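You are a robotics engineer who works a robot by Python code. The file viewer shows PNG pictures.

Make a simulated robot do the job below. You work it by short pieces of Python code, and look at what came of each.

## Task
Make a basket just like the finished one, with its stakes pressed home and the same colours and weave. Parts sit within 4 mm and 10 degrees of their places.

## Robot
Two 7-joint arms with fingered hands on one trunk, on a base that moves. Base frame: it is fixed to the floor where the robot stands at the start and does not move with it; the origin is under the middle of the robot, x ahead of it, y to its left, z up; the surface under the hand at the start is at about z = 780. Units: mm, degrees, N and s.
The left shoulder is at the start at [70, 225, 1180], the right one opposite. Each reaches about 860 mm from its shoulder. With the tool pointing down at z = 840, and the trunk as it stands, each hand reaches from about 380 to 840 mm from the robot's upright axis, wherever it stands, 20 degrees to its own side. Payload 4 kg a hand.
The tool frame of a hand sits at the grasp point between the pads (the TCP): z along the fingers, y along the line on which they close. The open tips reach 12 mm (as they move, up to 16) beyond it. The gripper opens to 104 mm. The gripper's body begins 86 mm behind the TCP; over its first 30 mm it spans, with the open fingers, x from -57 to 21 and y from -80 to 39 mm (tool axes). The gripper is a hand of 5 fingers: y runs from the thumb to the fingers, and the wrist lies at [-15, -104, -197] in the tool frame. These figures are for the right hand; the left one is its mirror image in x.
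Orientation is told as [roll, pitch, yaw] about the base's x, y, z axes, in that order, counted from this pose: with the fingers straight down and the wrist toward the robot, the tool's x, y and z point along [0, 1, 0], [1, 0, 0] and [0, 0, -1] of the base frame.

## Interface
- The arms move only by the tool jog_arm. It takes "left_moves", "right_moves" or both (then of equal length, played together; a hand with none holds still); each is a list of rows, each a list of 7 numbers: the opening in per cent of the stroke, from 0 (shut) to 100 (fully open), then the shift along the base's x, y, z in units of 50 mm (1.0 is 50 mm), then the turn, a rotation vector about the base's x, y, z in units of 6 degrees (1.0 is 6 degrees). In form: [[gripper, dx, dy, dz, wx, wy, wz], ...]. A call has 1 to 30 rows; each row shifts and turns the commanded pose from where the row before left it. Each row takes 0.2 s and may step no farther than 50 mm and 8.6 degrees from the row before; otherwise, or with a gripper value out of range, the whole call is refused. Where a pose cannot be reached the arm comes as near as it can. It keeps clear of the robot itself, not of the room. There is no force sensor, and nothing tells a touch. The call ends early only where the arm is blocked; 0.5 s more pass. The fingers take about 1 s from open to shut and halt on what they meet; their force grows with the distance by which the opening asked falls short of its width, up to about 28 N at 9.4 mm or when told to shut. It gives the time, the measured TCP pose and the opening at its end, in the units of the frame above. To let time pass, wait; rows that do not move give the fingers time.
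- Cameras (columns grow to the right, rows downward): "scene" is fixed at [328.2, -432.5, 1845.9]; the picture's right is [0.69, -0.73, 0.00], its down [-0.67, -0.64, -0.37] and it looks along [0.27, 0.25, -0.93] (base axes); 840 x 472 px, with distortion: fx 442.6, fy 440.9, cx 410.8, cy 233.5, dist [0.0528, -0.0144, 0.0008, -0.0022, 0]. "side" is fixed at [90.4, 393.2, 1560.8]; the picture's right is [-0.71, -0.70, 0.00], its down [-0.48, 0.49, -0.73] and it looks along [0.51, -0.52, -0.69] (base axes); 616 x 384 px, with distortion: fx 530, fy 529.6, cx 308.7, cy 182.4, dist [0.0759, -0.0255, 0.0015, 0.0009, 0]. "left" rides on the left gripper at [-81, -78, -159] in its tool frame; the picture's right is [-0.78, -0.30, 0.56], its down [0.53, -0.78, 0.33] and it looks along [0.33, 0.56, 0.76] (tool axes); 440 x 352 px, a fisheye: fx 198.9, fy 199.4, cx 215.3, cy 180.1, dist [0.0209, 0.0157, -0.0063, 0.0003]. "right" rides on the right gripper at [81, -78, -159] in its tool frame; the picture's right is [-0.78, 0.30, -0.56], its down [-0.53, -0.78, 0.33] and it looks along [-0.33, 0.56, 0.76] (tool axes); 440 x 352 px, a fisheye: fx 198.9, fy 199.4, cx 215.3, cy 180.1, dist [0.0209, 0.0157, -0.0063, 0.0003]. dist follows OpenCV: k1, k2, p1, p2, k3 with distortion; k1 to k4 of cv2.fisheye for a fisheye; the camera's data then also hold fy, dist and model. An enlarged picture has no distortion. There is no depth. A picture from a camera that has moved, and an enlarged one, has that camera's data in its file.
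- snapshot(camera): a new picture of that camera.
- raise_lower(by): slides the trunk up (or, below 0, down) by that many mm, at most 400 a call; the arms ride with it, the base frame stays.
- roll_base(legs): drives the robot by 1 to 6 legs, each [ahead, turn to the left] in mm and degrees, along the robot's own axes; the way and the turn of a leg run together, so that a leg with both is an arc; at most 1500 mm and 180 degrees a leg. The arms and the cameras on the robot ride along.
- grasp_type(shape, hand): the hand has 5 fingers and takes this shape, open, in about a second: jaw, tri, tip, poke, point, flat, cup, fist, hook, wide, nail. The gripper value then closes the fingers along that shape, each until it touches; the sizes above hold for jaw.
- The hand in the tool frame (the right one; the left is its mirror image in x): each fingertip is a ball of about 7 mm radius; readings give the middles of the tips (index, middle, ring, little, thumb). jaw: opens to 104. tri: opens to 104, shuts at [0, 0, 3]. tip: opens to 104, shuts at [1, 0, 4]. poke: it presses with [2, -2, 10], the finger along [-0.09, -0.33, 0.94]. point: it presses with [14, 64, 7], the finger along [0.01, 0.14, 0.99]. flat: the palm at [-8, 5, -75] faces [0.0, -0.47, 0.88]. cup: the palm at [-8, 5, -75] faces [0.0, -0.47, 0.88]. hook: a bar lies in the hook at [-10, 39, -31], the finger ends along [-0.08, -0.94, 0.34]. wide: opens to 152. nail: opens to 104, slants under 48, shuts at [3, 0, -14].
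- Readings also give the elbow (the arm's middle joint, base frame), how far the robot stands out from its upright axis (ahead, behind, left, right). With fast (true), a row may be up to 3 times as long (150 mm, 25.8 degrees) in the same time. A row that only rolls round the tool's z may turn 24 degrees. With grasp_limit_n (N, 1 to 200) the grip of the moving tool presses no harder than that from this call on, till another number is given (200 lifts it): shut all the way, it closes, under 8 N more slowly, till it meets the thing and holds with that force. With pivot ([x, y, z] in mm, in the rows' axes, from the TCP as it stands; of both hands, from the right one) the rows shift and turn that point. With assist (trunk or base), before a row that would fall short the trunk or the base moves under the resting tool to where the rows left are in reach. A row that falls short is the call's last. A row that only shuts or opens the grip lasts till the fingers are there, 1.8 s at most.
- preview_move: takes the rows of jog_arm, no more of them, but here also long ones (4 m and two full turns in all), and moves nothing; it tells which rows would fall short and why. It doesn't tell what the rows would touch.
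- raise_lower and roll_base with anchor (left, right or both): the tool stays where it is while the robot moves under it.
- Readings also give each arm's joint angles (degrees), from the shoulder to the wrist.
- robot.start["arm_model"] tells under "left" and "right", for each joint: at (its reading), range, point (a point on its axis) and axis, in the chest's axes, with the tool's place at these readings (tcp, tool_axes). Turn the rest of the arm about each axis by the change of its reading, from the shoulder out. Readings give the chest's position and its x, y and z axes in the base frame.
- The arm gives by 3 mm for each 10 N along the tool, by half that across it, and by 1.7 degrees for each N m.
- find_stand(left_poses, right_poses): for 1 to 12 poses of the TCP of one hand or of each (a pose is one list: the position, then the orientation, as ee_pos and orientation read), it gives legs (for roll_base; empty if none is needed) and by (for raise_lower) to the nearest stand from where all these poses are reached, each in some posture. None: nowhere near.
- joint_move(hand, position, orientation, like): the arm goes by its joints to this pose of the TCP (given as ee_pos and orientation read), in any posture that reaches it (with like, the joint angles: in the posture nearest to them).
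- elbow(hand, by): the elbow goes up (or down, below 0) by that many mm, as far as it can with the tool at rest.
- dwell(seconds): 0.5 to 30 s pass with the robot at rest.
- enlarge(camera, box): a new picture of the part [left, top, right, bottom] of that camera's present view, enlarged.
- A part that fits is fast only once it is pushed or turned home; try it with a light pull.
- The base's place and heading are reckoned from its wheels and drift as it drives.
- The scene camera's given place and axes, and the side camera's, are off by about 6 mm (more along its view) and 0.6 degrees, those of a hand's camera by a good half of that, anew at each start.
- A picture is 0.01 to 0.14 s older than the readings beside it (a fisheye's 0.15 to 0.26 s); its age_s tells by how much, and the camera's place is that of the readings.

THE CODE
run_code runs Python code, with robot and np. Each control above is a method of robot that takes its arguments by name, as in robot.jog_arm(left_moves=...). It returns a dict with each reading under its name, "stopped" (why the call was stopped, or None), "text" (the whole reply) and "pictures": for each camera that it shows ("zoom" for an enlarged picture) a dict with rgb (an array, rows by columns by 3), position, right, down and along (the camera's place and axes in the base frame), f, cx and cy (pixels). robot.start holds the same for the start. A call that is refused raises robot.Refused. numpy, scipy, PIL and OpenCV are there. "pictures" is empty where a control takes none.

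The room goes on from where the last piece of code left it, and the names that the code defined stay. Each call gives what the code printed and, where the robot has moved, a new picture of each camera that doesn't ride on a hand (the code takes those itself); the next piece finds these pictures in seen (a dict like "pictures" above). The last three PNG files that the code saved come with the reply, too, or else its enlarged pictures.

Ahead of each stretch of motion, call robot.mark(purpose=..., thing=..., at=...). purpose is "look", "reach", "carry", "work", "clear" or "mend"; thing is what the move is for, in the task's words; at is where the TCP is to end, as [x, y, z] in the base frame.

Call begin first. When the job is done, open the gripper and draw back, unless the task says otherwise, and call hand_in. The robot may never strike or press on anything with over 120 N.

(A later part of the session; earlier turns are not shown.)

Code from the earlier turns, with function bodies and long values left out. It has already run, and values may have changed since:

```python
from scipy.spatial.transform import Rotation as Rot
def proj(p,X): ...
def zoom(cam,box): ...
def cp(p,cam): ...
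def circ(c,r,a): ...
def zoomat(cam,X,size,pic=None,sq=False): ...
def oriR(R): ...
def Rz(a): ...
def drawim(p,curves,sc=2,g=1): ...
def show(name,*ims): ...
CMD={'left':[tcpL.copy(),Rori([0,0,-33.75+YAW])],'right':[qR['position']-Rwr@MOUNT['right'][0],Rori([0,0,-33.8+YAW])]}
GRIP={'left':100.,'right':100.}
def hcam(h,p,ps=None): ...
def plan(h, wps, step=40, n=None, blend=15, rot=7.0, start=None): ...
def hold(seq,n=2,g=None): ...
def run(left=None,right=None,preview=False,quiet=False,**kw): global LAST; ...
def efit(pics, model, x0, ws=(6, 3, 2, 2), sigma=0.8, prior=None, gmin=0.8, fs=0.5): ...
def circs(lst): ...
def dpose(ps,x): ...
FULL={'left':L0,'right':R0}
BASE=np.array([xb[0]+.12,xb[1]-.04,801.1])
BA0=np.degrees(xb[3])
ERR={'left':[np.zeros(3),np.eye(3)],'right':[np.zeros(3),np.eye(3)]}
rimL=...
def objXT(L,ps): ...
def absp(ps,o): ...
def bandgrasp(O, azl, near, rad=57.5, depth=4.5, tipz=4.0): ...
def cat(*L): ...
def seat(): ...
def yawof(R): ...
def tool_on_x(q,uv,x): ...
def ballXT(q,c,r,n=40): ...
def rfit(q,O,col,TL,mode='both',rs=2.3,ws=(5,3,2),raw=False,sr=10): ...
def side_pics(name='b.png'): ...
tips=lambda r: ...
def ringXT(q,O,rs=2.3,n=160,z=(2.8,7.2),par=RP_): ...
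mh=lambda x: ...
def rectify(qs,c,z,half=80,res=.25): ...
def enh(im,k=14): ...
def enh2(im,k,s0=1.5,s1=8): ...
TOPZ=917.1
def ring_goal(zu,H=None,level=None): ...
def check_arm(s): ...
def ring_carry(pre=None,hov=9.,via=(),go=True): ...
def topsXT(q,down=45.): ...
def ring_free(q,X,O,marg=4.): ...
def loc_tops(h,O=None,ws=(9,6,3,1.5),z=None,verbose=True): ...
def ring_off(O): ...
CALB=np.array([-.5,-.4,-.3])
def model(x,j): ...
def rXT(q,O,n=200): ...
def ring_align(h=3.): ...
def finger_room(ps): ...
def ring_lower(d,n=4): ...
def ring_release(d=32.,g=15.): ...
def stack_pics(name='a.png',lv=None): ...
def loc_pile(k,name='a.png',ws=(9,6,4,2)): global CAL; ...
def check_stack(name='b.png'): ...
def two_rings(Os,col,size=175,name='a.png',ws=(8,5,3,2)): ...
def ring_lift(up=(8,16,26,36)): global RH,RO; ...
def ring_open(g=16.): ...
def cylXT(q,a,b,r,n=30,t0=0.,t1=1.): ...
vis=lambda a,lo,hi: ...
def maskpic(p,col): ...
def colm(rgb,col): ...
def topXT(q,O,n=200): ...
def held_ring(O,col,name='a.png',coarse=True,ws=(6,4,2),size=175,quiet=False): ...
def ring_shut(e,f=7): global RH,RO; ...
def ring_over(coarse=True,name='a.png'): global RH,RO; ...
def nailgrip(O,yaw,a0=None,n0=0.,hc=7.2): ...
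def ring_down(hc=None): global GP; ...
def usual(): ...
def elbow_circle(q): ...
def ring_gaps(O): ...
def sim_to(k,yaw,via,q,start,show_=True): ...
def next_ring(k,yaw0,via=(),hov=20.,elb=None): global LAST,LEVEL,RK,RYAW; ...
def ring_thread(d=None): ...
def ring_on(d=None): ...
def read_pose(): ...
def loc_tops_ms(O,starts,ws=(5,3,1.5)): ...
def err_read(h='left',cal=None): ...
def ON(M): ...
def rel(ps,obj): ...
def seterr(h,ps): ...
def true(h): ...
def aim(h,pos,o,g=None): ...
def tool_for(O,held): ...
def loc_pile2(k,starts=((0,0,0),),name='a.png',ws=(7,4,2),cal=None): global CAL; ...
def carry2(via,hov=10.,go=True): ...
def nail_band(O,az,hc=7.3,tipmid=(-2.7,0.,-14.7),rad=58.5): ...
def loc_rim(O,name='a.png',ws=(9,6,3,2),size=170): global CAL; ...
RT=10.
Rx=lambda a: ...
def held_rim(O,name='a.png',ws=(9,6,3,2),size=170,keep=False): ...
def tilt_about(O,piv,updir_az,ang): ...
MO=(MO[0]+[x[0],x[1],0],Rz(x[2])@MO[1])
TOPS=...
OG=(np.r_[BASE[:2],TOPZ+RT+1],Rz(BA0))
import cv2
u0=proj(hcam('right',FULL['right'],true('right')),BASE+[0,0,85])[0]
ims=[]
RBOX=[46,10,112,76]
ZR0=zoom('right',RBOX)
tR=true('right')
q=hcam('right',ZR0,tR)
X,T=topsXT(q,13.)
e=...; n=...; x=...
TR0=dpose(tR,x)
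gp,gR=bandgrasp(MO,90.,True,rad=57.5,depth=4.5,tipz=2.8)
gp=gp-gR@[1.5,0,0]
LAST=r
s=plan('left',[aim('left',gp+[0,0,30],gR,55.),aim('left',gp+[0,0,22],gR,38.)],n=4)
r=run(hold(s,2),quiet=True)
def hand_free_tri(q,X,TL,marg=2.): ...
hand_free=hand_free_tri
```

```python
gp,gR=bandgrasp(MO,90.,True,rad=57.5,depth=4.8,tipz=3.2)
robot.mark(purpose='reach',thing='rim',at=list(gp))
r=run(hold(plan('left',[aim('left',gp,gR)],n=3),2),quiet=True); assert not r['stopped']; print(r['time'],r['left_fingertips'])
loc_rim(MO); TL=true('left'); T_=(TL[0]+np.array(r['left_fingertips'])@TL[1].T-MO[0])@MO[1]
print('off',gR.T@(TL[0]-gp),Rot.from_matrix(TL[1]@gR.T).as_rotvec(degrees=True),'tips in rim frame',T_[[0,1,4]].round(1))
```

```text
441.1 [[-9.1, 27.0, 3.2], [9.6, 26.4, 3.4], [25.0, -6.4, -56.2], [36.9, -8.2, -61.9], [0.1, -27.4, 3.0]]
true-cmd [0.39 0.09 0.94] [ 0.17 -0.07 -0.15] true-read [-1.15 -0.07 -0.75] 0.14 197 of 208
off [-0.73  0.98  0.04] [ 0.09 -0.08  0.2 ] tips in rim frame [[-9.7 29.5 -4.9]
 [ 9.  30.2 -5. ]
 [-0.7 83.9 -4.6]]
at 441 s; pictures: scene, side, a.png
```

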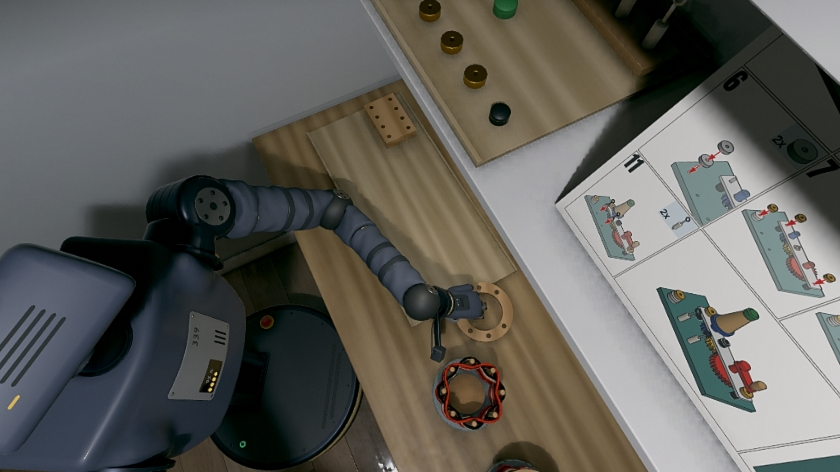

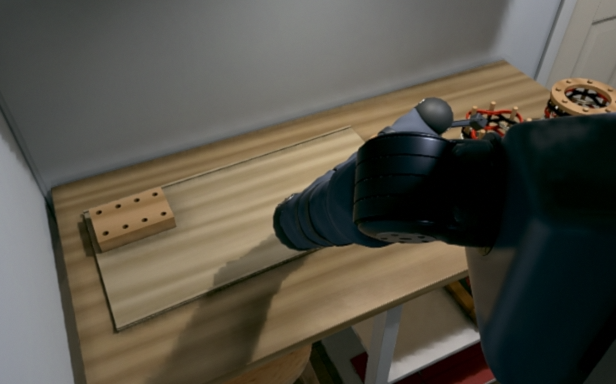

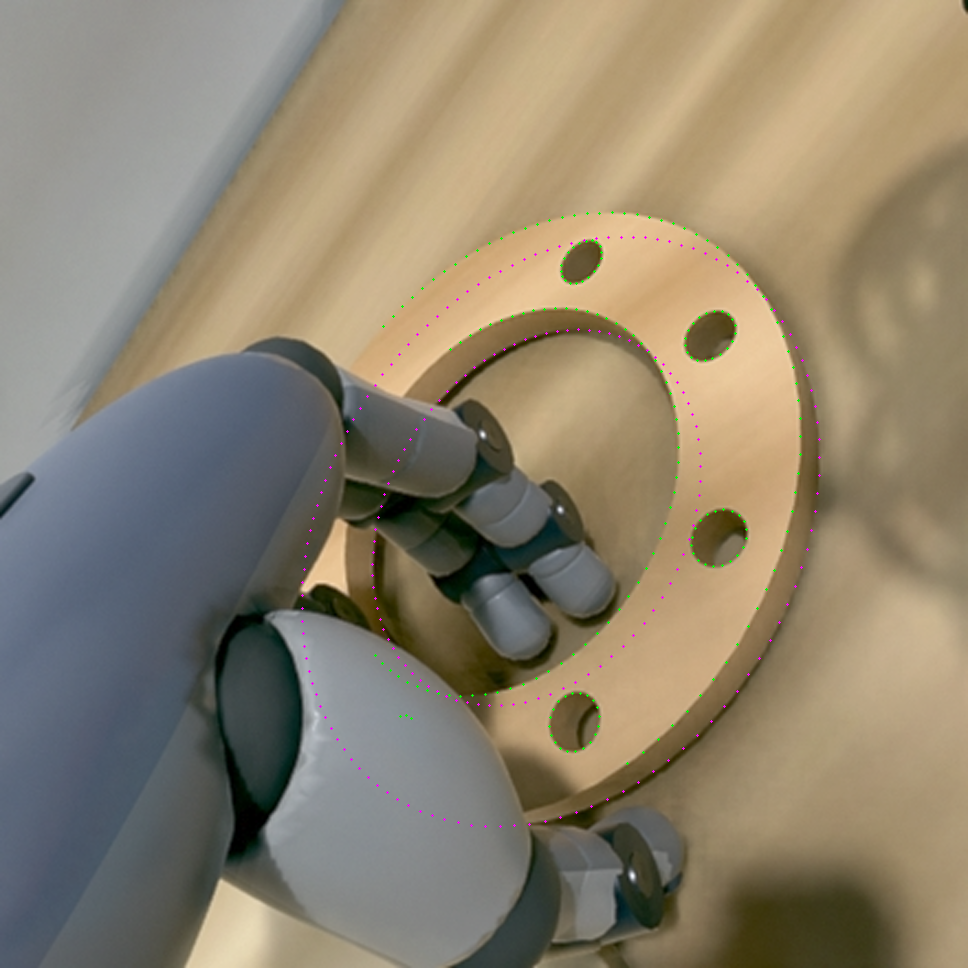

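```python
p0,R0_=CMD['left']
r=run([(p0,R0_,0.)]*3,quiet=True,grasp_limit_n=14); assert not r['stopped']; print(r['time'],r['left_fingertips'],r['left_width'])
t0=__import__('time').time()
MO,MH=held_rim(MO,keep=True,ws=(12,8,4,2)); print('fit time',__import__('time').time()-t0)
TL=true('left'); T_=(np.array(r['left_fingertips'])-MH[0])@MH[1]; print('tips in rim frame',T_[[0,1,4]].round(1),'up in tool',np.degrees(MH[1][:2,2]))
```

```text
443.2 [[-7.9, 12.6, 4.0], [8.3, 13.0, 4.0], [25.1, -7.4, -61.9], [36.1, -7.2, -68.4], [-0.7, -15.6, 2.9]] 13.1
rim world [ 605.08 -418.64  793.87] [-209.08  705.46] [ 1.52 -3.49 52.46] 0.13 170 of 181 | in tool [ 1.37 55.27 -1.73] tips under top [  5.9   5.9 -60.  -66.5   4.9] r [43.6 42.8 67.2 71.6 70.9]
fit time 2.0506975650787354
tips in rim frame [[-8.9 42.7 -5.9]
 [ 7.3 42.2 -5.9]
 [-1.4 70.9 -4.9]] up in tool [0.13 0.22]
at 443 s; pictures: scene, side, a.png
```

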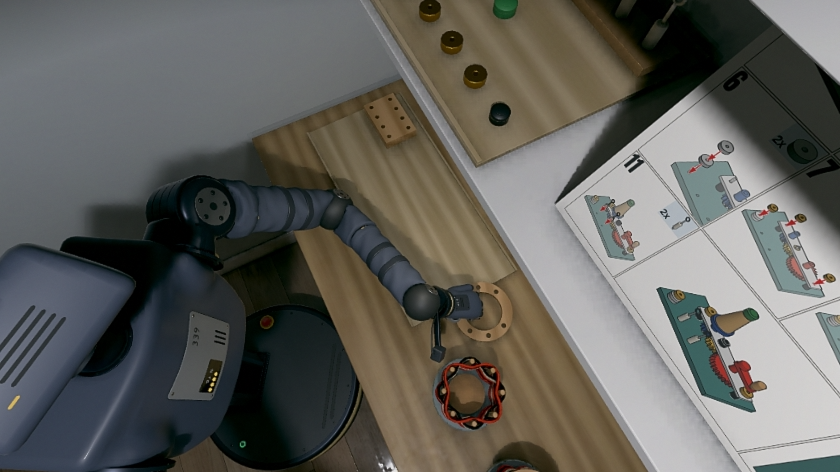

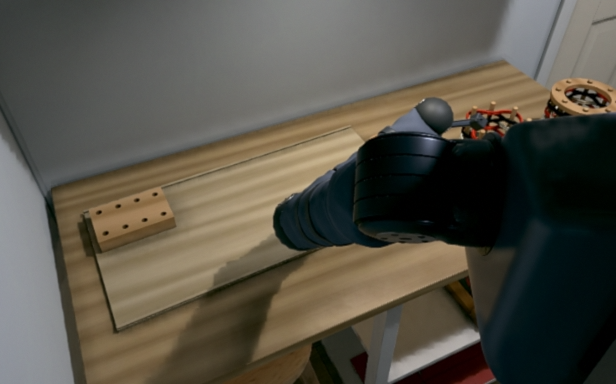

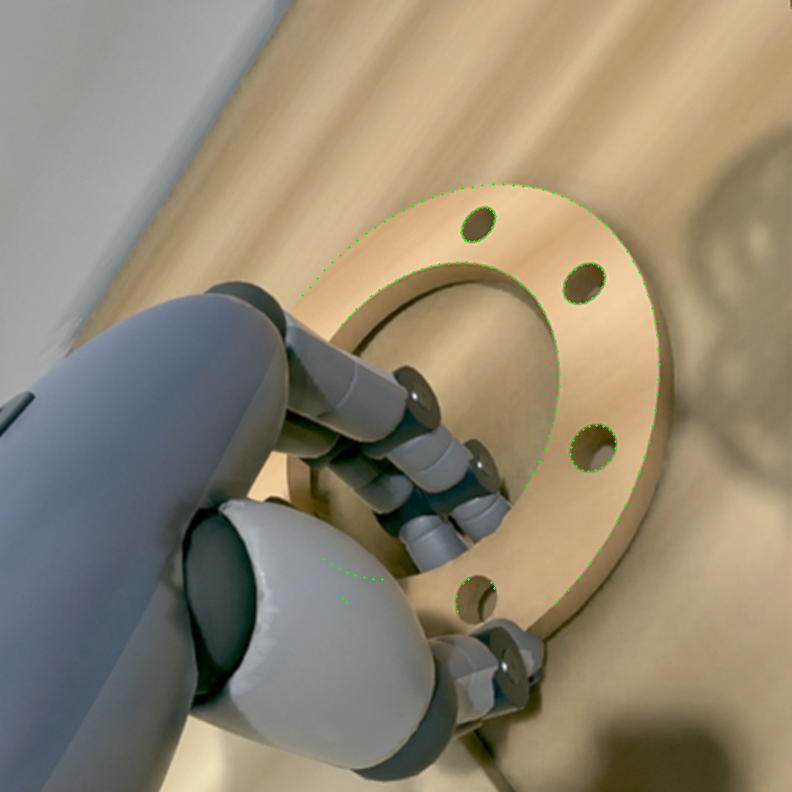

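```python
import time as _t
def rim_goal(h,pre=0.,dxy=(0,0),dyaw=0.):
    O=(np.r_[BASE[:2]+dxy,TOPZ+h+RT],Rz(BA0+dyaw)); return tilt_about(O,O[0]+O[1]@[0,58,-RT],BA0-90,pre)
def rim_hts(O): return ((circ([0,0,-RT],58.1,np.radians(-45*np.arange(8)))@O[1].T+O[0])[:,2]-TOPZ)
TLg=true('left'); uL=proj(hcam('left',FULL['left'],TLg),MO[0])[0]; LBOX=[uL[0]-75,uL[1]-75,uL[0]+75,uL[1]+75]; zq=zoom('left',LBOX)
OKL=hand_free(hcam('left',zq,TLg),objXT(rimL,MO)[0],TLg,4.); LL=(rimL[0][OKL],rimL[1][OKL]); I4=(np.zeros(3),np.eye(3))
def in_hand(H,ws=(9,5,2)):
    global ZL
    ZL=zoom('left',LBOX); q=hcam('left',ZL,I4)
    piv=np.array([0,-1.,3.]); P=lambda x:(piv+Rot.from_rotvec(np.radians(x[3:])).apply(H[0]-piv)+x[:3],Rot.from_rotvec(np.radians(x[3:])).as_matrix()@H[1])
    x,e,n=efit([q],lambda x,j:(q,*objXT(LL,P(x))),np.zeros(6),ws,prior=lambda x:np.r_[x[:3]/3,x[3:]/10]*.5); H1=P(x); H1=(H1[0],ON(H1[1]))
    T_=(np.array(LAST['left_fingertips'])-H1[0])@H1[1]
    print('in hand',H1[0],'sag %.1f roll %.1f'%(np.degrees(H1[1][1,2]),np.degrees(H1[1][0,2])),'turn %.1f'%np.degrees(np.arctan2(H1[1][0,1],-H1[1][1,1])),'tips under top',(-T_[[0,1,4],2]).round(1),e,n,'of',len(LL[0])); return H1,e,n
t0=_t.time(); H1,e,n=in_hand(MH); print(_t.time()-t0)
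def rim_path(H,start,pre=2.,h=3.):
    lv=lambda O:aim('left',*tool_for(O,H),0.)
    top=rim_goal(16.,pre+1.5); d=(MO[0]-BASE)[:2]; D=np.linalg.norm(d); d/=D
    w1=(np.r_[BASE[:2]+d*(D-6),top[0][2]-14],Rz(6)@top[1]); w2=(np.r_[BASE[:2]+d*(D-50),top[0][2]+3],Rz(3)@top[1])
    s=plan('left',[lv(w1),lv(w2),lv(top)],step=38,blend=12,start=start); s+=plan('left',[lv(rim_goal(h,pre))],n=3,start=s[-1]); return s
up=tilt_about((MO[0]+[0,0,26],Rz(yawof(MO[1]))),MO[0]+[0,0,26]+Rz(yawof(MO[1]))@[0,58,-RT],yawof(MO[1])-90,2.5)
s0=plan('left',[aim('left',*tool_for(up,MH),0.)],n=4); s=rim_path(MH,s0[-1]); check_arm(s0+s)
Eb=circs([((0,0,-RT),71,72)])
for x in s0+s:
    O=absp((x[0]+ERR['left'][0],x[1]),MH); E_=objXT(Eb,O)[0]; near=np.linalg.norm((E_-BASE)[:,:2],axis=1)<85
    print(x[0].round(0),oriR(x[1]).round(1),'dist %.0f'%np.linalg.norm((O[0]-BASE)[:2]),'lowest over basket',(E_[near,2].min()-TOPZ).round(1) if near.any() else None)
print(rim_hts(rim_goal(3,2)).round(1)); print(run(s0+s,preview=True)['text'][:300])
```

```text
in hand [ 1.37 55.27 -1.69] sag 0.2 roll 0.1 turn -0.5 tips under top [5.9 5.9 4.9] 0.16 172 of 180
0.6663763523101807
rows 17 elbow u max 156 z min 928 q4 max 116 q6 min -109 end [  46.    5.  -54.  107.    8. -108.   58.]
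[ 560. -386.  797.] [  2.9   0.6 -37.9] dist 192 lowest over basket None
[ 560. -386.  805.] [  1.7  -0.7 -37.9] dist 192 lowest over basket None
[ 560. -386.  813.] [  0.6  -2.1 -37.9] dist 192 lowest over basket None
[ 560. -386.  817.] [ -0.   -2.8 -37.9] dist 192 lowest over basket None
[ 560. -386.  828.] [ -0.   -2.9 -38.3] dist 191 lowest over basket None
[ 559. -386.  854.] [ -0.   -3.1 -39.3] dist 190 lowest over basket None
[ 559. -386.  890.] [ -0.   -3.5 -40.7] dist 188 lowest over basket None
[ 554. -388.  924.] [ -0.   -3.7 -42.3] dist 181 lowest over basket None
[ 527. -401.  940.] [ -0.   -3.8 -44.5] dist 149 lowest over basket 16.6
[ 495. -418.  943.] [ -0.   -3.8 -45.8] dist 112 lowest over basket 18.0
[ 463. -435.  942.] [  0.   -3.8 -46.6] dist 75 lowest over basket 16.8
[ 430. -452.  941.] [  0.   -3.8 -47.3] dist 37 lowest over basket 16.0
[ 408. -464.  941.] [  0.   -3.8 -47.9] dist 11 lowest over basket 15.4
[ 398. -469.  940.] [  0.   -3.8 -48.1] dist 1 lowest over basket 15.2
[ 398. -469.  937.] [ -0.   -3.4 -48.1] dist 1 lowest over basket 12.0
[ 398. -469.  931.] [ -0.   -2.7 -48.1] dist 0 lowest over basket 5.7
[ 398. -469.  927.] [ -0.   -2.3 -48.1] dist 0 lowest over basket 2.5
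[5.  6.5 7.1 6.5 5.  3.6 3.  3.6]
every row is in reach
left fingertips at the last pose, as now bent (base frame): [[396.0, -487.0, 925.0], [408.0, -476.0, 925.0], [406.0, -449.0, 992.0], [414.0, -441.0, 997.0], [383.0, -460.0, 925.0]]
at 443 s; pictures: scene, side, 2270_zoom.png, 2271_zoom.png
```

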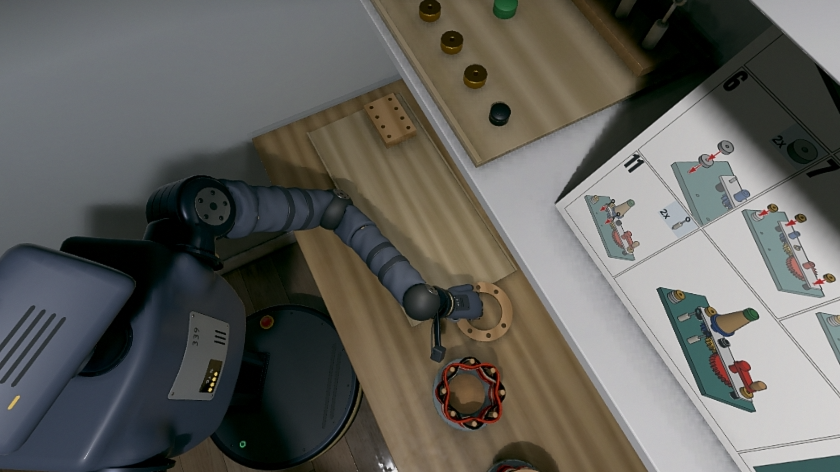

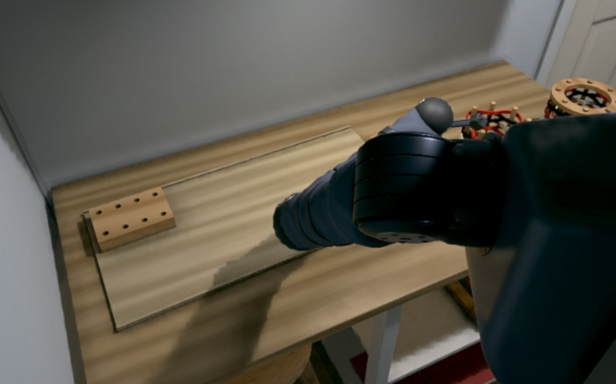

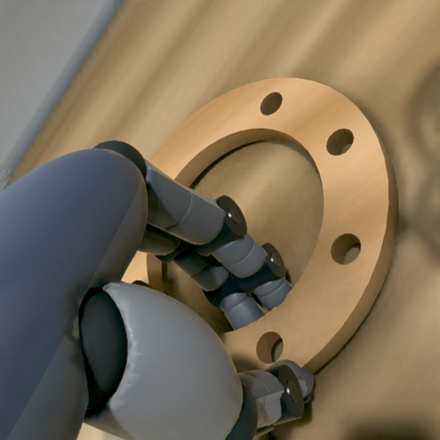

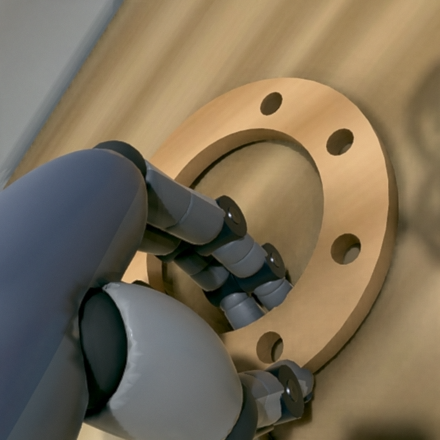

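```python
lowo=circs([((0,0,-RT),71.05,120)]); lowi=circs([((0,0,-RT),45.95,90)])
def rim_world(H,name='a.png',ws=(8,5,3,1.5)):
    global ZS,ZR,MO
    ZS=zoomat('scene',BASE+[0,0,118],140); ZR=zoom('right',RBOX); err_read(cal=CALB); TL=true('left'); O=absp(TL,H)
    g=lambda z:np.asarray(z['rgb'],np.float32).mean(2)[385:438,255:410]; sh,resp=cv2.phaseCorrelate(g(ZR0),g(ZR),cv2.createHanningWindow((155,53),cv2.CV_32F))
    qs=cp(ZS,'s'); qr=hcam('right',ZR,TR0); qr['cx']=qr['cx']+sh[0]; qr['cy']=qr['cy']+sh[1]
    X=objXT(rimL,O)[0]; ks_=hand_free(qs,X,TL,5.)&(rimL[0][:,1]<25); kr=hand_free(qr,X,TL,4.)
    c=O[1].T@(qr['position']-O[0]); ko=(lowo[0][:,:2]@c[:2]/71/np.linalg.norm(c[:2])>.35)&hand_free(qr,objXT(lowo,O)[0],TL,4.); ki=(lowi[0][:,:2]@c[:2]/46/np.linalg.norm(c[:2])<-.35)&hand_free(qr,objXT(lowi,O)[0],TL,4.)
    Ls=[(rimL[0][ks_],rimL[1][ks_]),cat((rimL[0][kr],rimL[1][kr]),(lowo[0][ko],lowo[1][ko]),(lowi[0][ki],lowi[1][ki]))]; Q=[qs,qr]
    x,e,n=efit(Q,lambda x,j:(Q[j],*objXT(Ls[j],dpose(O,x))),np.zeros(6),ws,prior=lambda x:np.r_[x[:3]/3,x[3:5]/.3,x[5]/1]*.5); MO=dpose(O,x); seterr('left',tool_for(MO,H))
    hb=circ([0,0,-RT],58.1,np.radians(-45*np.arange(8)))@MO[1].T+MO[0]; d=hb[:,:2]-TOPS; dy=(yawof(MO[1])-BA0+22.5)%45-22.5
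    print('rim off',d.mean(0),'turn %.2f'%dy,'worst %.2f'%np.linalg.norm(d,axis=1).max(),'heights',(hb[:,2]-TOPZ).round(1),'| fit',x.round(1),e,n,'of',sum(len(L[0]) for L in Ls),'cam shift',np.round(sh,2),'err',ERR['left'][0])
    if name: show(name,drawim(qs,[objXT(Ls[0],MO)[0],circs([([*t,915.9],4.95,20) for t in TOPS])[0]],1.2,.7),drawim(qr,[objXT(Ls[1],MO)[0]],2.,.7))
    return d,dy,hb[:,2]-TOPZ
robot.mark(purpose='carry',thing='rim',at=[398,-469,910])
r=run(hold(s0,1),quiet=True); assert not r['stopped']; print(r['time'],r['left_fingertips'],r['left_width'])
H1,e,n=in_hand(MH); sag=np.degrees(H1[1][1,2]); roll=np.degrees(H1[1][0,2])
if abs(sag)<6 and abs(roll)<4 and e<.4 and n>130:
    MH=H1; ERR['left']=[np.array([0,0,.7]),np.eye(3)]; s=rim_path(MH,(*CMD['left'],0.),pre=1.5,h=2.5)
    r=run(hold(s,2),quiet=True); print(r['time'],r['stopped'],r['left_fingertips'],r['left_width'],r['left_joint angles'])
    MH,e,n=in_hand(MH); rim_world(MH)
```

```text
444.5 [[-7.7, 14.1, 3.5], [8.3, 13.0, 4.0], [25.1, -4.7, -66.0], [37.0, -5.4, -71.3], [-0.7, -15.6, 2.9]] 13.7
in hand [ 1.38 55.69  0.78] sag 2.9 roll -0.2 turn -0.6 tips under top [4.8 5.4 5.7] 0.17 173 of 180
447.6 None [[-8.5, 13.2, 3.9], [8.3, 13.0, 4.0], [25.1, -4.0, -65.2], [37.0, -5.4, -71.3], [-0.7, -15.6, 2.9]] 12.3 [55.8, 11.9, -65.2, 108.6, 18.5, -104.6, 70.1]
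in hand [ 1.04 55.59  0.44] sag 2.3 roll -0.1 turn -0.1 tips under top [5.1 5.3 5.3] 0.14 172 of 180
rim off [ 0.74 -0.64] turn -0.75 worst 1.71 heights [4.5 5.7 6.  5.2 3.8 2.5 2.2 3. ] | fit [-0.4 -0.5 -0.2 -0.1 -0.2  0.2] 0.23 517 of 547 cam shift [-0.14 -0.04] err [ 1.17 -0.3   0.7 ]
at 448 s; pictures: scene, side, a.png
```

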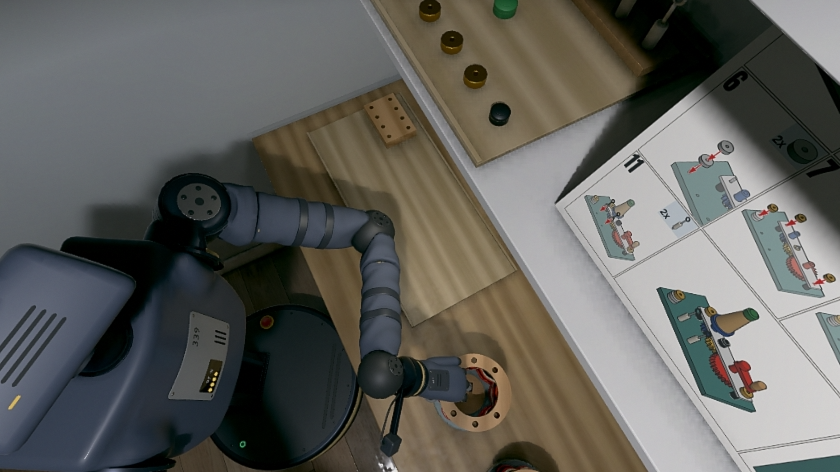

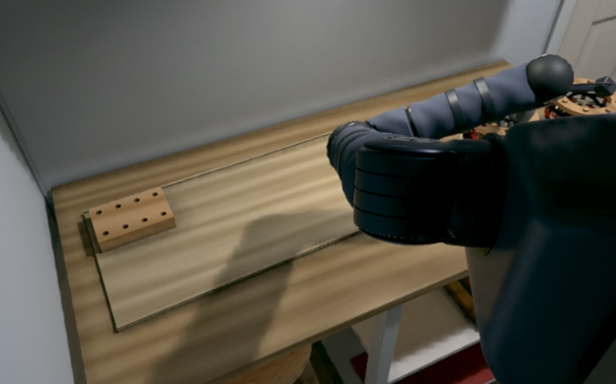

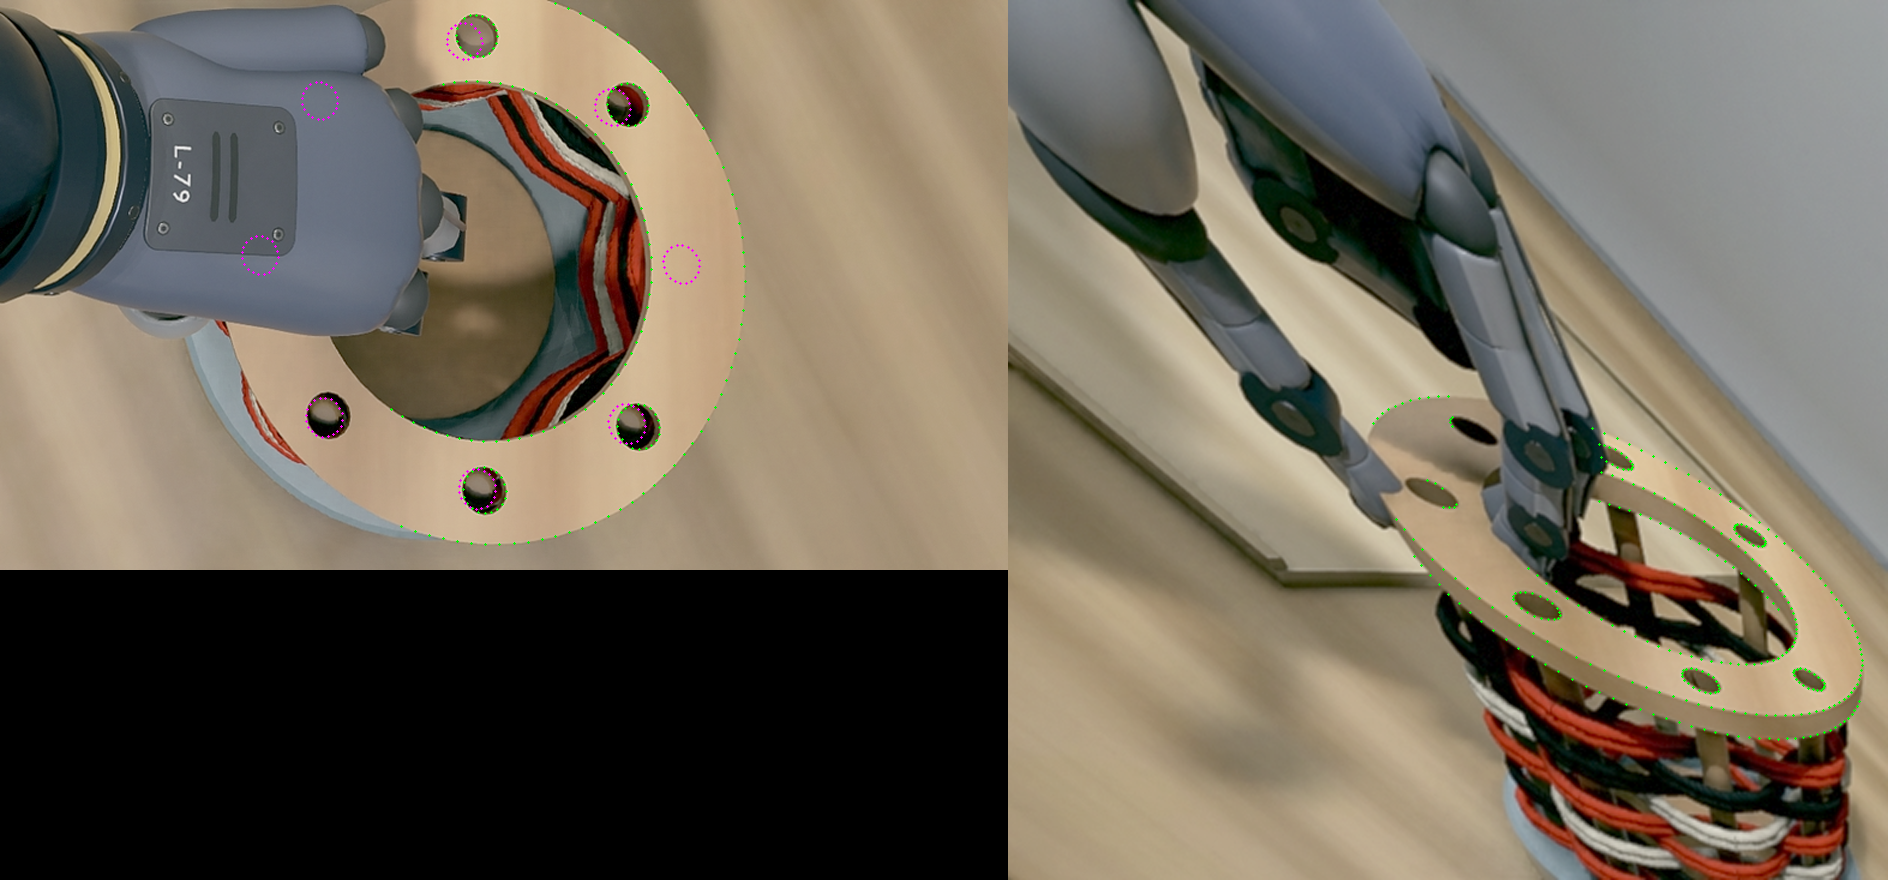

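```python
def rim_to(h,pre=0.,n=2,hd=3,**kw):
    global MH
    g=aim('left',*tool_for(rim_goal(h,pre,**kw),MH),0.); robot.mark(purpose='carry',thing='rim',at=list(g[0]))
    r=run(hold(plan('left',[g],n=n),hd),quiet=True); print(r['time'],r['stopped'],r['left_fingertips'],r['left_width'])
    MH,e,n=in_hand(MH); return rim_world(MH)
d,dy,hs=rim_to(1.6,0.2)
```

```text
448.7 None [[-8.5, 13.2, 3.9], [8.3, 13.0, 4.0], [25.1, -4.0, -65.2], [37.0, -5.4, -71.3], [-0.7, -15.6, 2.9]] 12.3
in hand [ 1.04 55.61  0.52] sag 2.3 roll -0.1 turn -0.1 tips under top [5.1 5.2 5.2] 0.18 173 of 180
rim off [-0.16  0.53] turn 0.25 worst 0.80 heights [0.3 0.6 0.8 0.9 0.7 0.4 0.2 0.1] | fit [-0.1  1.4 -0.6 -0.1 -0.1  0.2] 0.19 514 of 542 cam shift [0.2  0.17] err [ 0.81  0.11 -0.67]
at 449 s; pictures: scene, side, a.png
```

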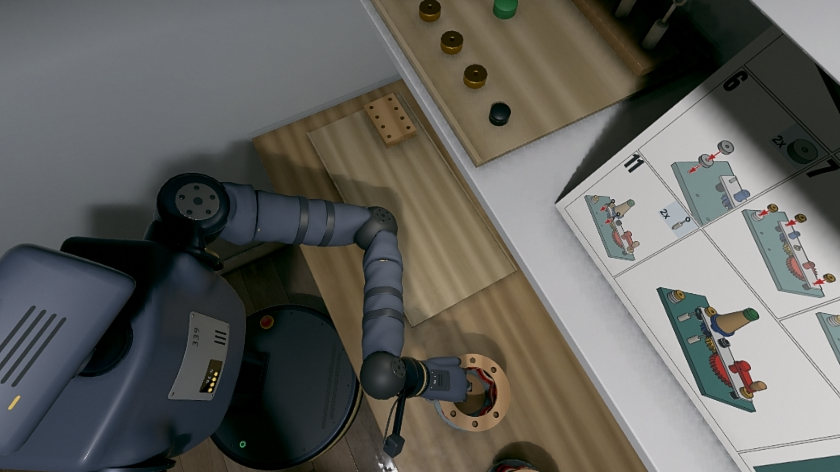

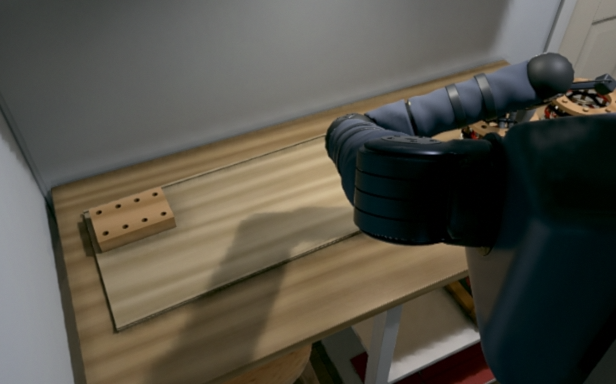

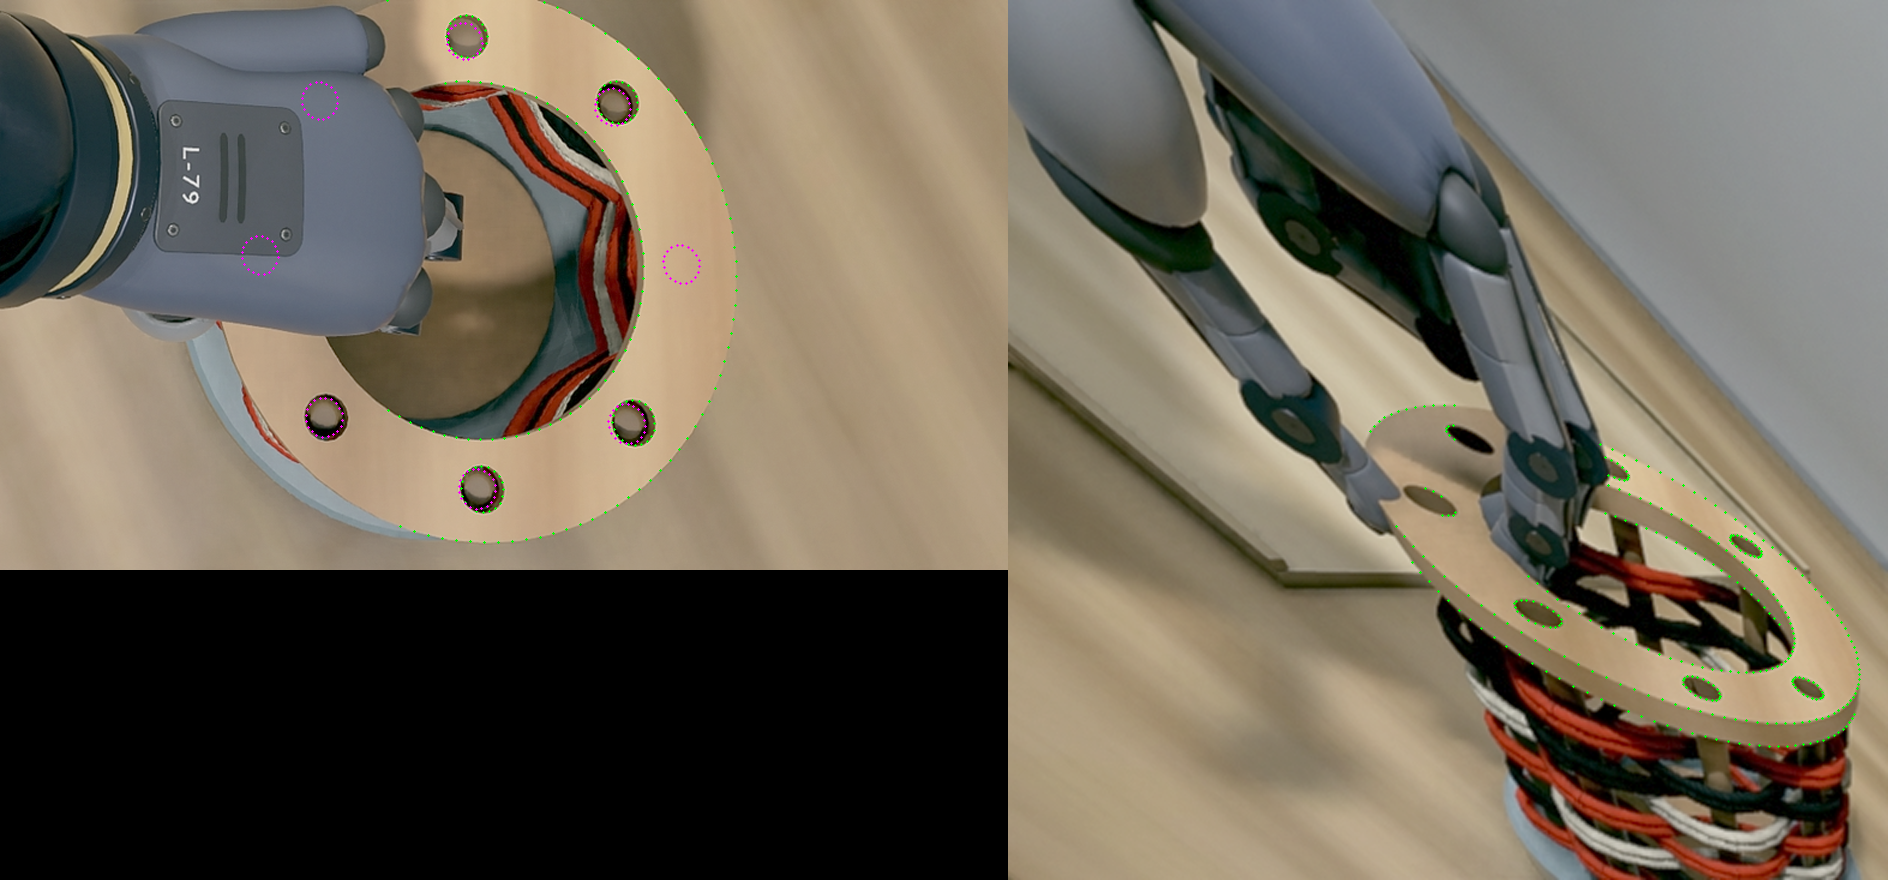

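```python
g=aim('left',*tool_for(rim_goal(-3.,0.,dxy=d.mean(0)*.15,dyaw=dy*.3),MH),0.); p0=CMD['left'][0]
robot.mark(purpose='carry',thing='rim',at=list(g[0]))
s=[(np.r_[g[0][:2],p0[2]],g[1],0.)]; s+=plan('left',[g],n=3,start=s[-1])
r=run(hold(s,2),quiet=True); print(r['time'],r['stopped'],r['left_fingertips'],r['left_width'])
MH,e,n=in_hand(MH); d,dy,hs=rim_world(MH)
```

```text
450.0 None [[-8.5, 13.2, 3.9], [8.3, 13.0, 4.0], [25.1, -4.0, -65.2], [37.0, -5.4, -71.3], [-0.7, -15.6, 2.9]] 12.2
in hand [ 1.02 55.61  0.57] sag 2.3 roll -0.1 turn 0.0 tips under top [5.  5.1 5.2] 0.17 173 of 180
rim off [-0.66  0.1 ] turn 0.16 worst 0.92 heights [-1.6 -1.6 -1.7 -2.  -2.3 -2.3 -2.1 -1.8] | fit [-1.2 -0.1 -0.9 -0.1 -0.3  0.2] 0.18 517 of 543 cam shift [-0.07 -0.  ] err [0.   0.03 0.3 ]
at 450 s; pictures: scene, side, a.png
```

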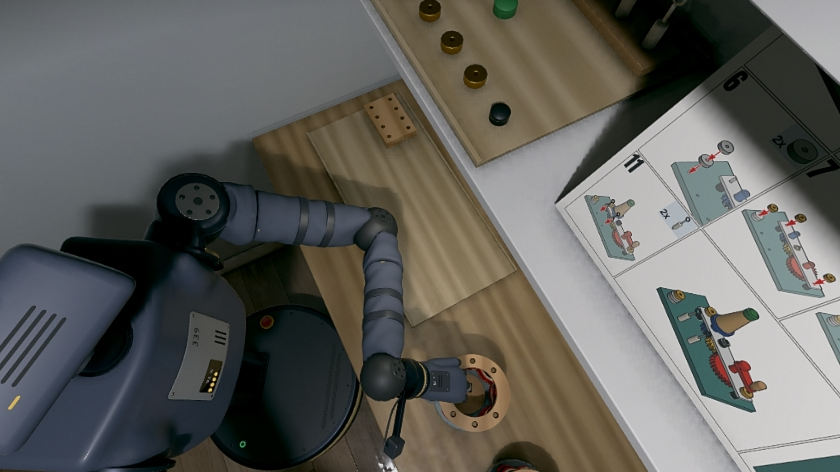

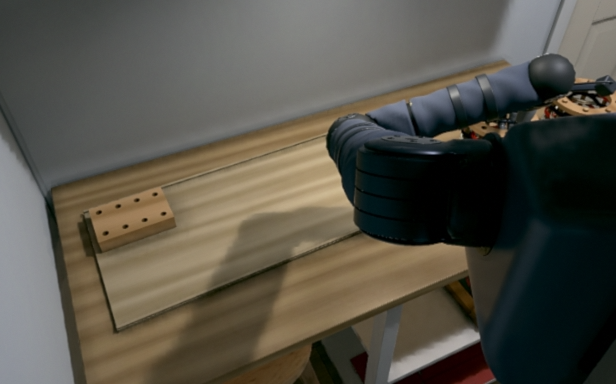

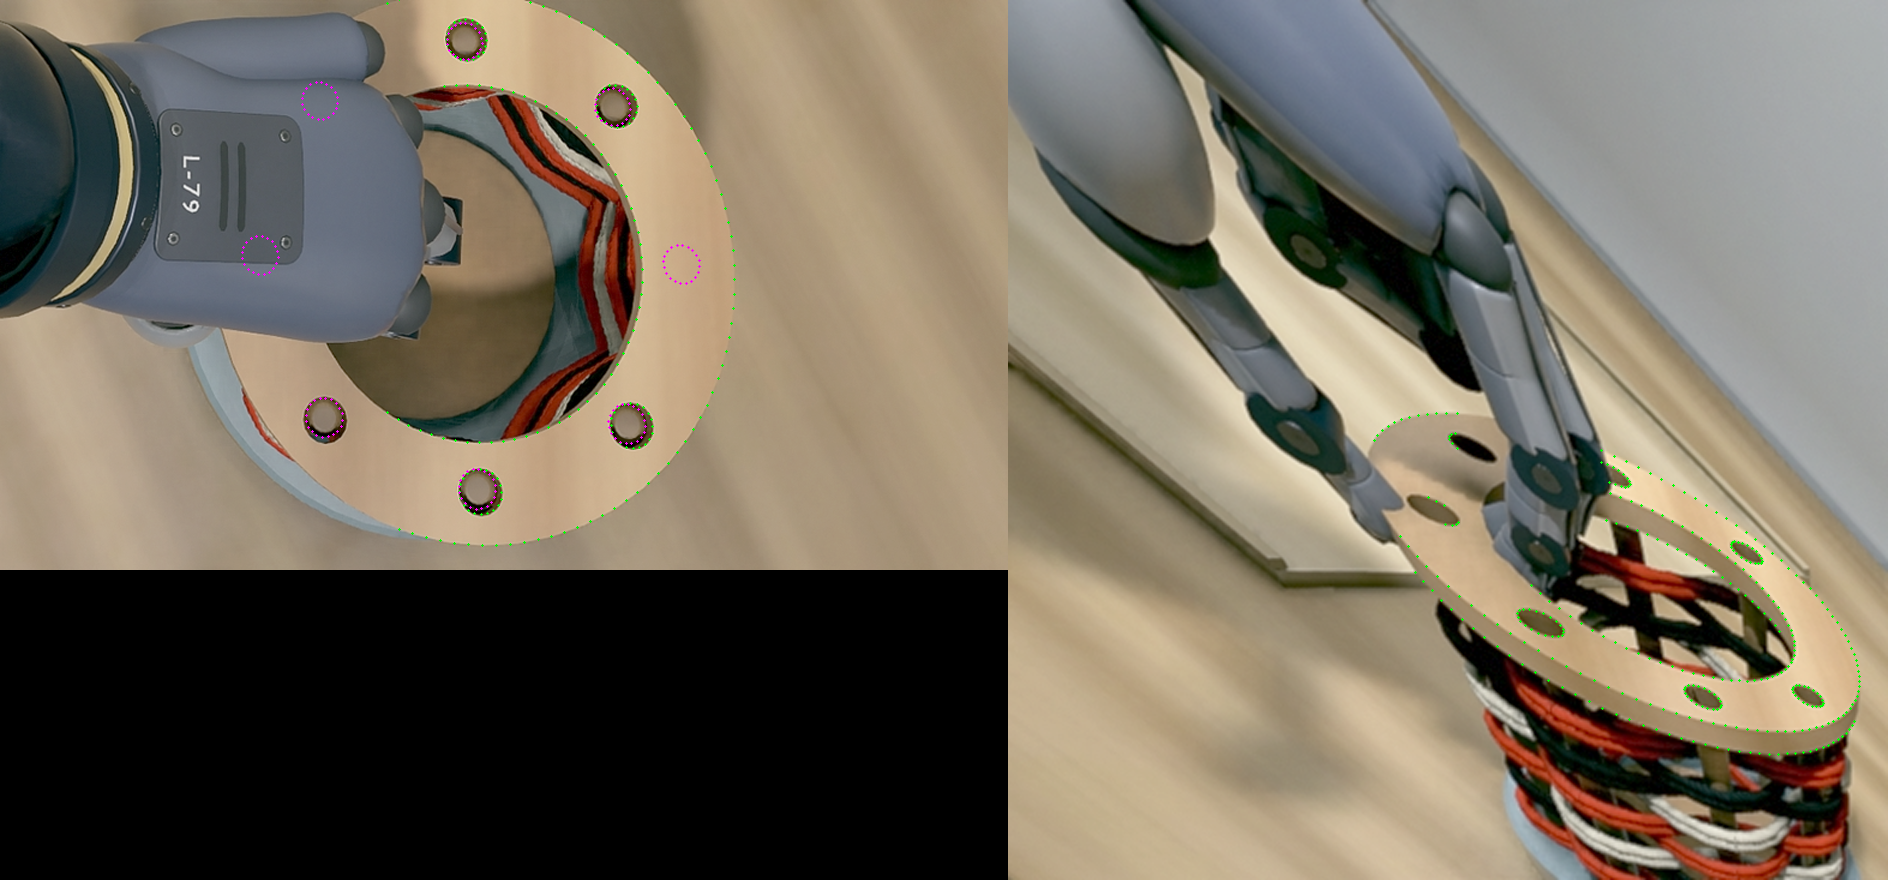

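```python
d,dy,hs=rim_to(-8.,0.,n=3,hd=2,dxy=d.mean(0)*.2)
sag=np.degrees(MH[1][1,2]); roll=np.degrees(MH[1][0,2])
if hs.max()<-5.5 and abs(sag-2.3)<1 and abs(roll)<1: d,dy,hs=rim_to(-15.,0.,n=3,hd=2,dxy=d.mean(0)*.2)
```

```text
451.3 None [[-10.0, 13.2, 4.2], [8.3, 13.0, 4.0], [25.1, -4.0, -65.2], [37.0, -5.4, -71.3], [-0.7, -15.6, 2.9]] 12.2
in hand [ 0.35 55.6   0.27] sag 2.0 roll -0.0 turn 0.3 tips under top [5.4 5.2 5.1] 0.21 170 of 180
rim off [-1.02  0.32] turn -0.06 worst 1.14 heights [-9.2 -9.2 -9.  -8.7 -8.6 -8.6 -8.8 -9. ] | fit [-0.1  1.1 -0.9 -0.1 -0.   0.6] 0.26 520 of 543 cam shift [0.01 0.05] err [-0.54  0.62 -0.51]
452.5 None [[-10.0, 13.2, 4.2], [8.3, 13.0, 4.0], [25.1, -4.0, -65.2], [37.0, -5.4, -71.3], [-0.7, -15.6, 2.9]] 12.2
in hand [ 0.3  56.05  1.21] sag 2.5 roll -0.2 turn 0.3 tips under top [4.8 4.7 4.8] 0.15 155 of 180
rim off [-0.39  0.21] turn -0.81 worst 1.22 heights [-14.4 -14.7 -14.9 -14.9 -14.8 -14.5 -14.2 -14.2] | fit [-0.7  1.5  0.7 -0.3 -0.2 -0.2] 0.26 493 of 543 cam shift [-0.05  0.09] err [-0.46  1.61  0.69]
at 453 s; pictures: scene, side, a.png
```

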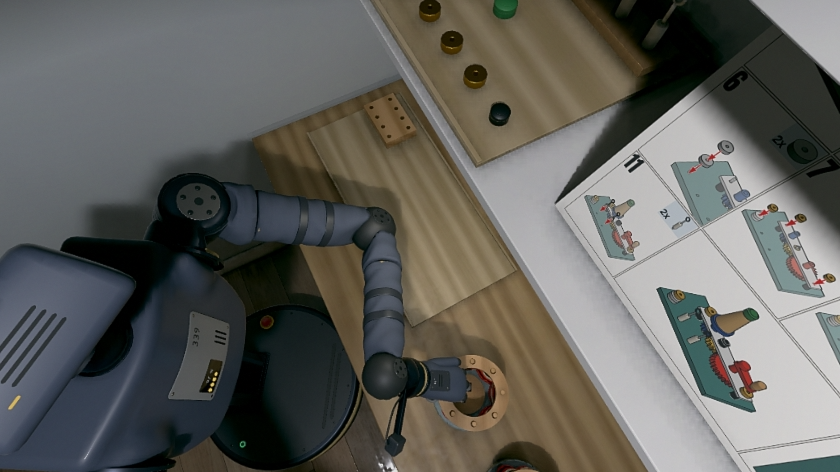

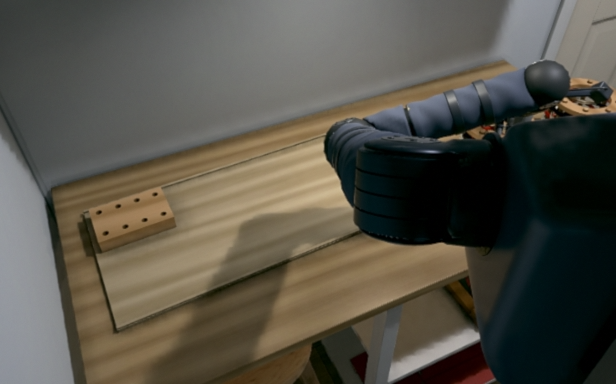

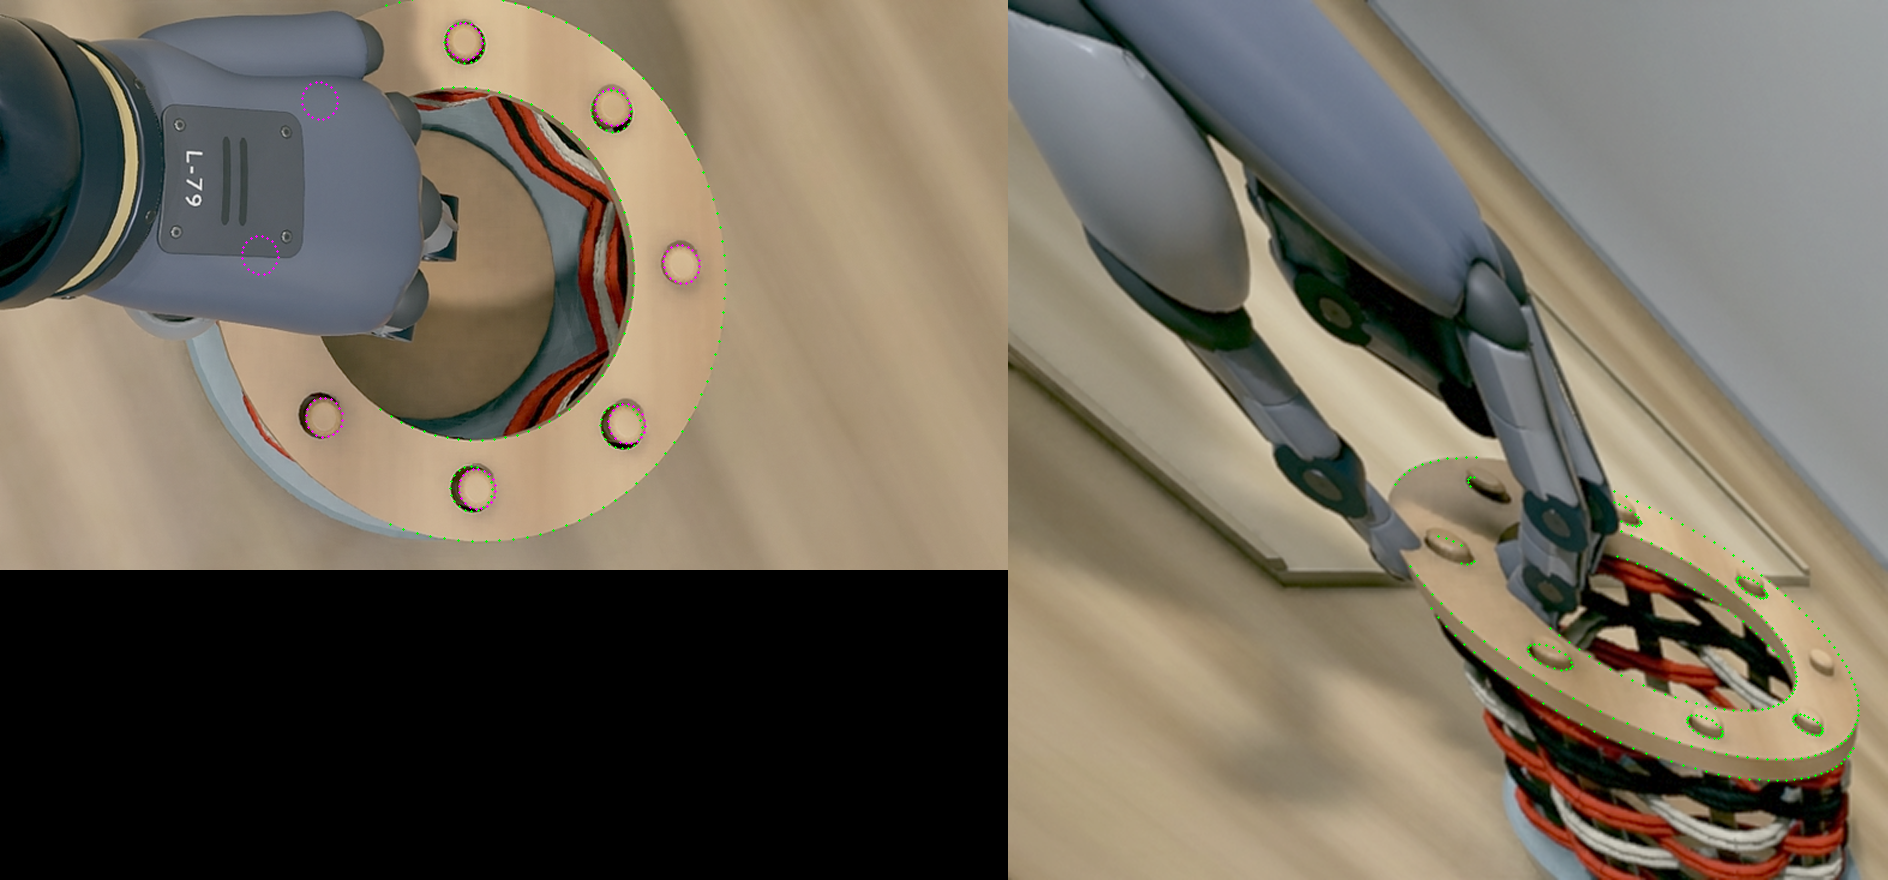

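```python
g=aim('left',*tool_for(rim_goal(-17.5,0.,dxy=d.mean(0)*.3,dyaw=dy*.4),MH),0.)
robot.mark(purpose='work',thing='rim',at=list(g[0]))
r=run(hold(plan('left',[g],n=2),2),quiet=True); print(r['time'],r['stopped'],r['left_fingertips'])
MH,e,n=in_hand(MH); d,dy,hs=rim_world(MH,name=None)
p0,R0_=CMD['left']; pe=p0+[30,95,75]
s=[(p0,R0_,34.)]+plan('left',[(p0+[0,0,40],None,38.),(pe,None,70.)],step=35,blend=10,start=(p0,R0_,34.)); check_arm(s)
for x in s: print(x[0].round(0),round(x[2]))
```

```text
453.4 None [[-10.0, 13.2, 4.2], [8.3, 13.0, 4.0], [25.1, -4.0, -65.2], [37.0, -5.4, -71.3], [-0.7, -15.6, 2.9]]
in hand [-0.44 56.06  1.11] sag 2.3 roll 0.1 turn 1.3 tips under top [4.8 4.6 4.6] 0.15 148 of 180
rim off [ 0.14 -0.16] turn -0.95 worst 1.24 heights [-16.6 -16.5 -16.4 -16.5 -16.6 -16.7 -16.7 -16.7] | fit [-0.4  0.1  0.2  0.  -0.1  0.1] 0.18 502 of 542 cam shift [0.27 0.21] err [0.08 1.72 1.55]
rows 8 elbow u max 82 z min 1005 q4 max 128 q6 min -115 end [  58.   24.  -59.  128.   30. -115.   73.]
Traceback (most recent call last):
  File "code238", line 6, in <module>
    s=[(p0,R0_,34.)]+plan('left',[(p0+[0,0,40],None,38.),(pe,None,70.)],step=35,blend=10,start=(p0,R0_,34.)); check_arm(s)
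                                                                                                              ~~~~~~~~~^^^
  File "code129", line 8, in check_arm
    print('rows',len(s),'elbow u max %.0f z min %.0f q4 max %.0f q6 min %.0f'%(um,zm,Q[:,3].max(),Q[:,5].min()),'end',Q[-1].round(0)); assert um<440 and zm>890 and Q[:,3].max()<143 and Q[:,5].min()>-114
                                                                                                                                              ^^^^^^^^^^^^^^^^^^^^^^^^^^^^^^^^^^^^^^^^^^^^^^^^^^^^^^^^^^^^
AssertionError
at 453 s; pictures: scene, side, 2301_zoom.png, 2302_zoom.png, 2303_zoom.png
```

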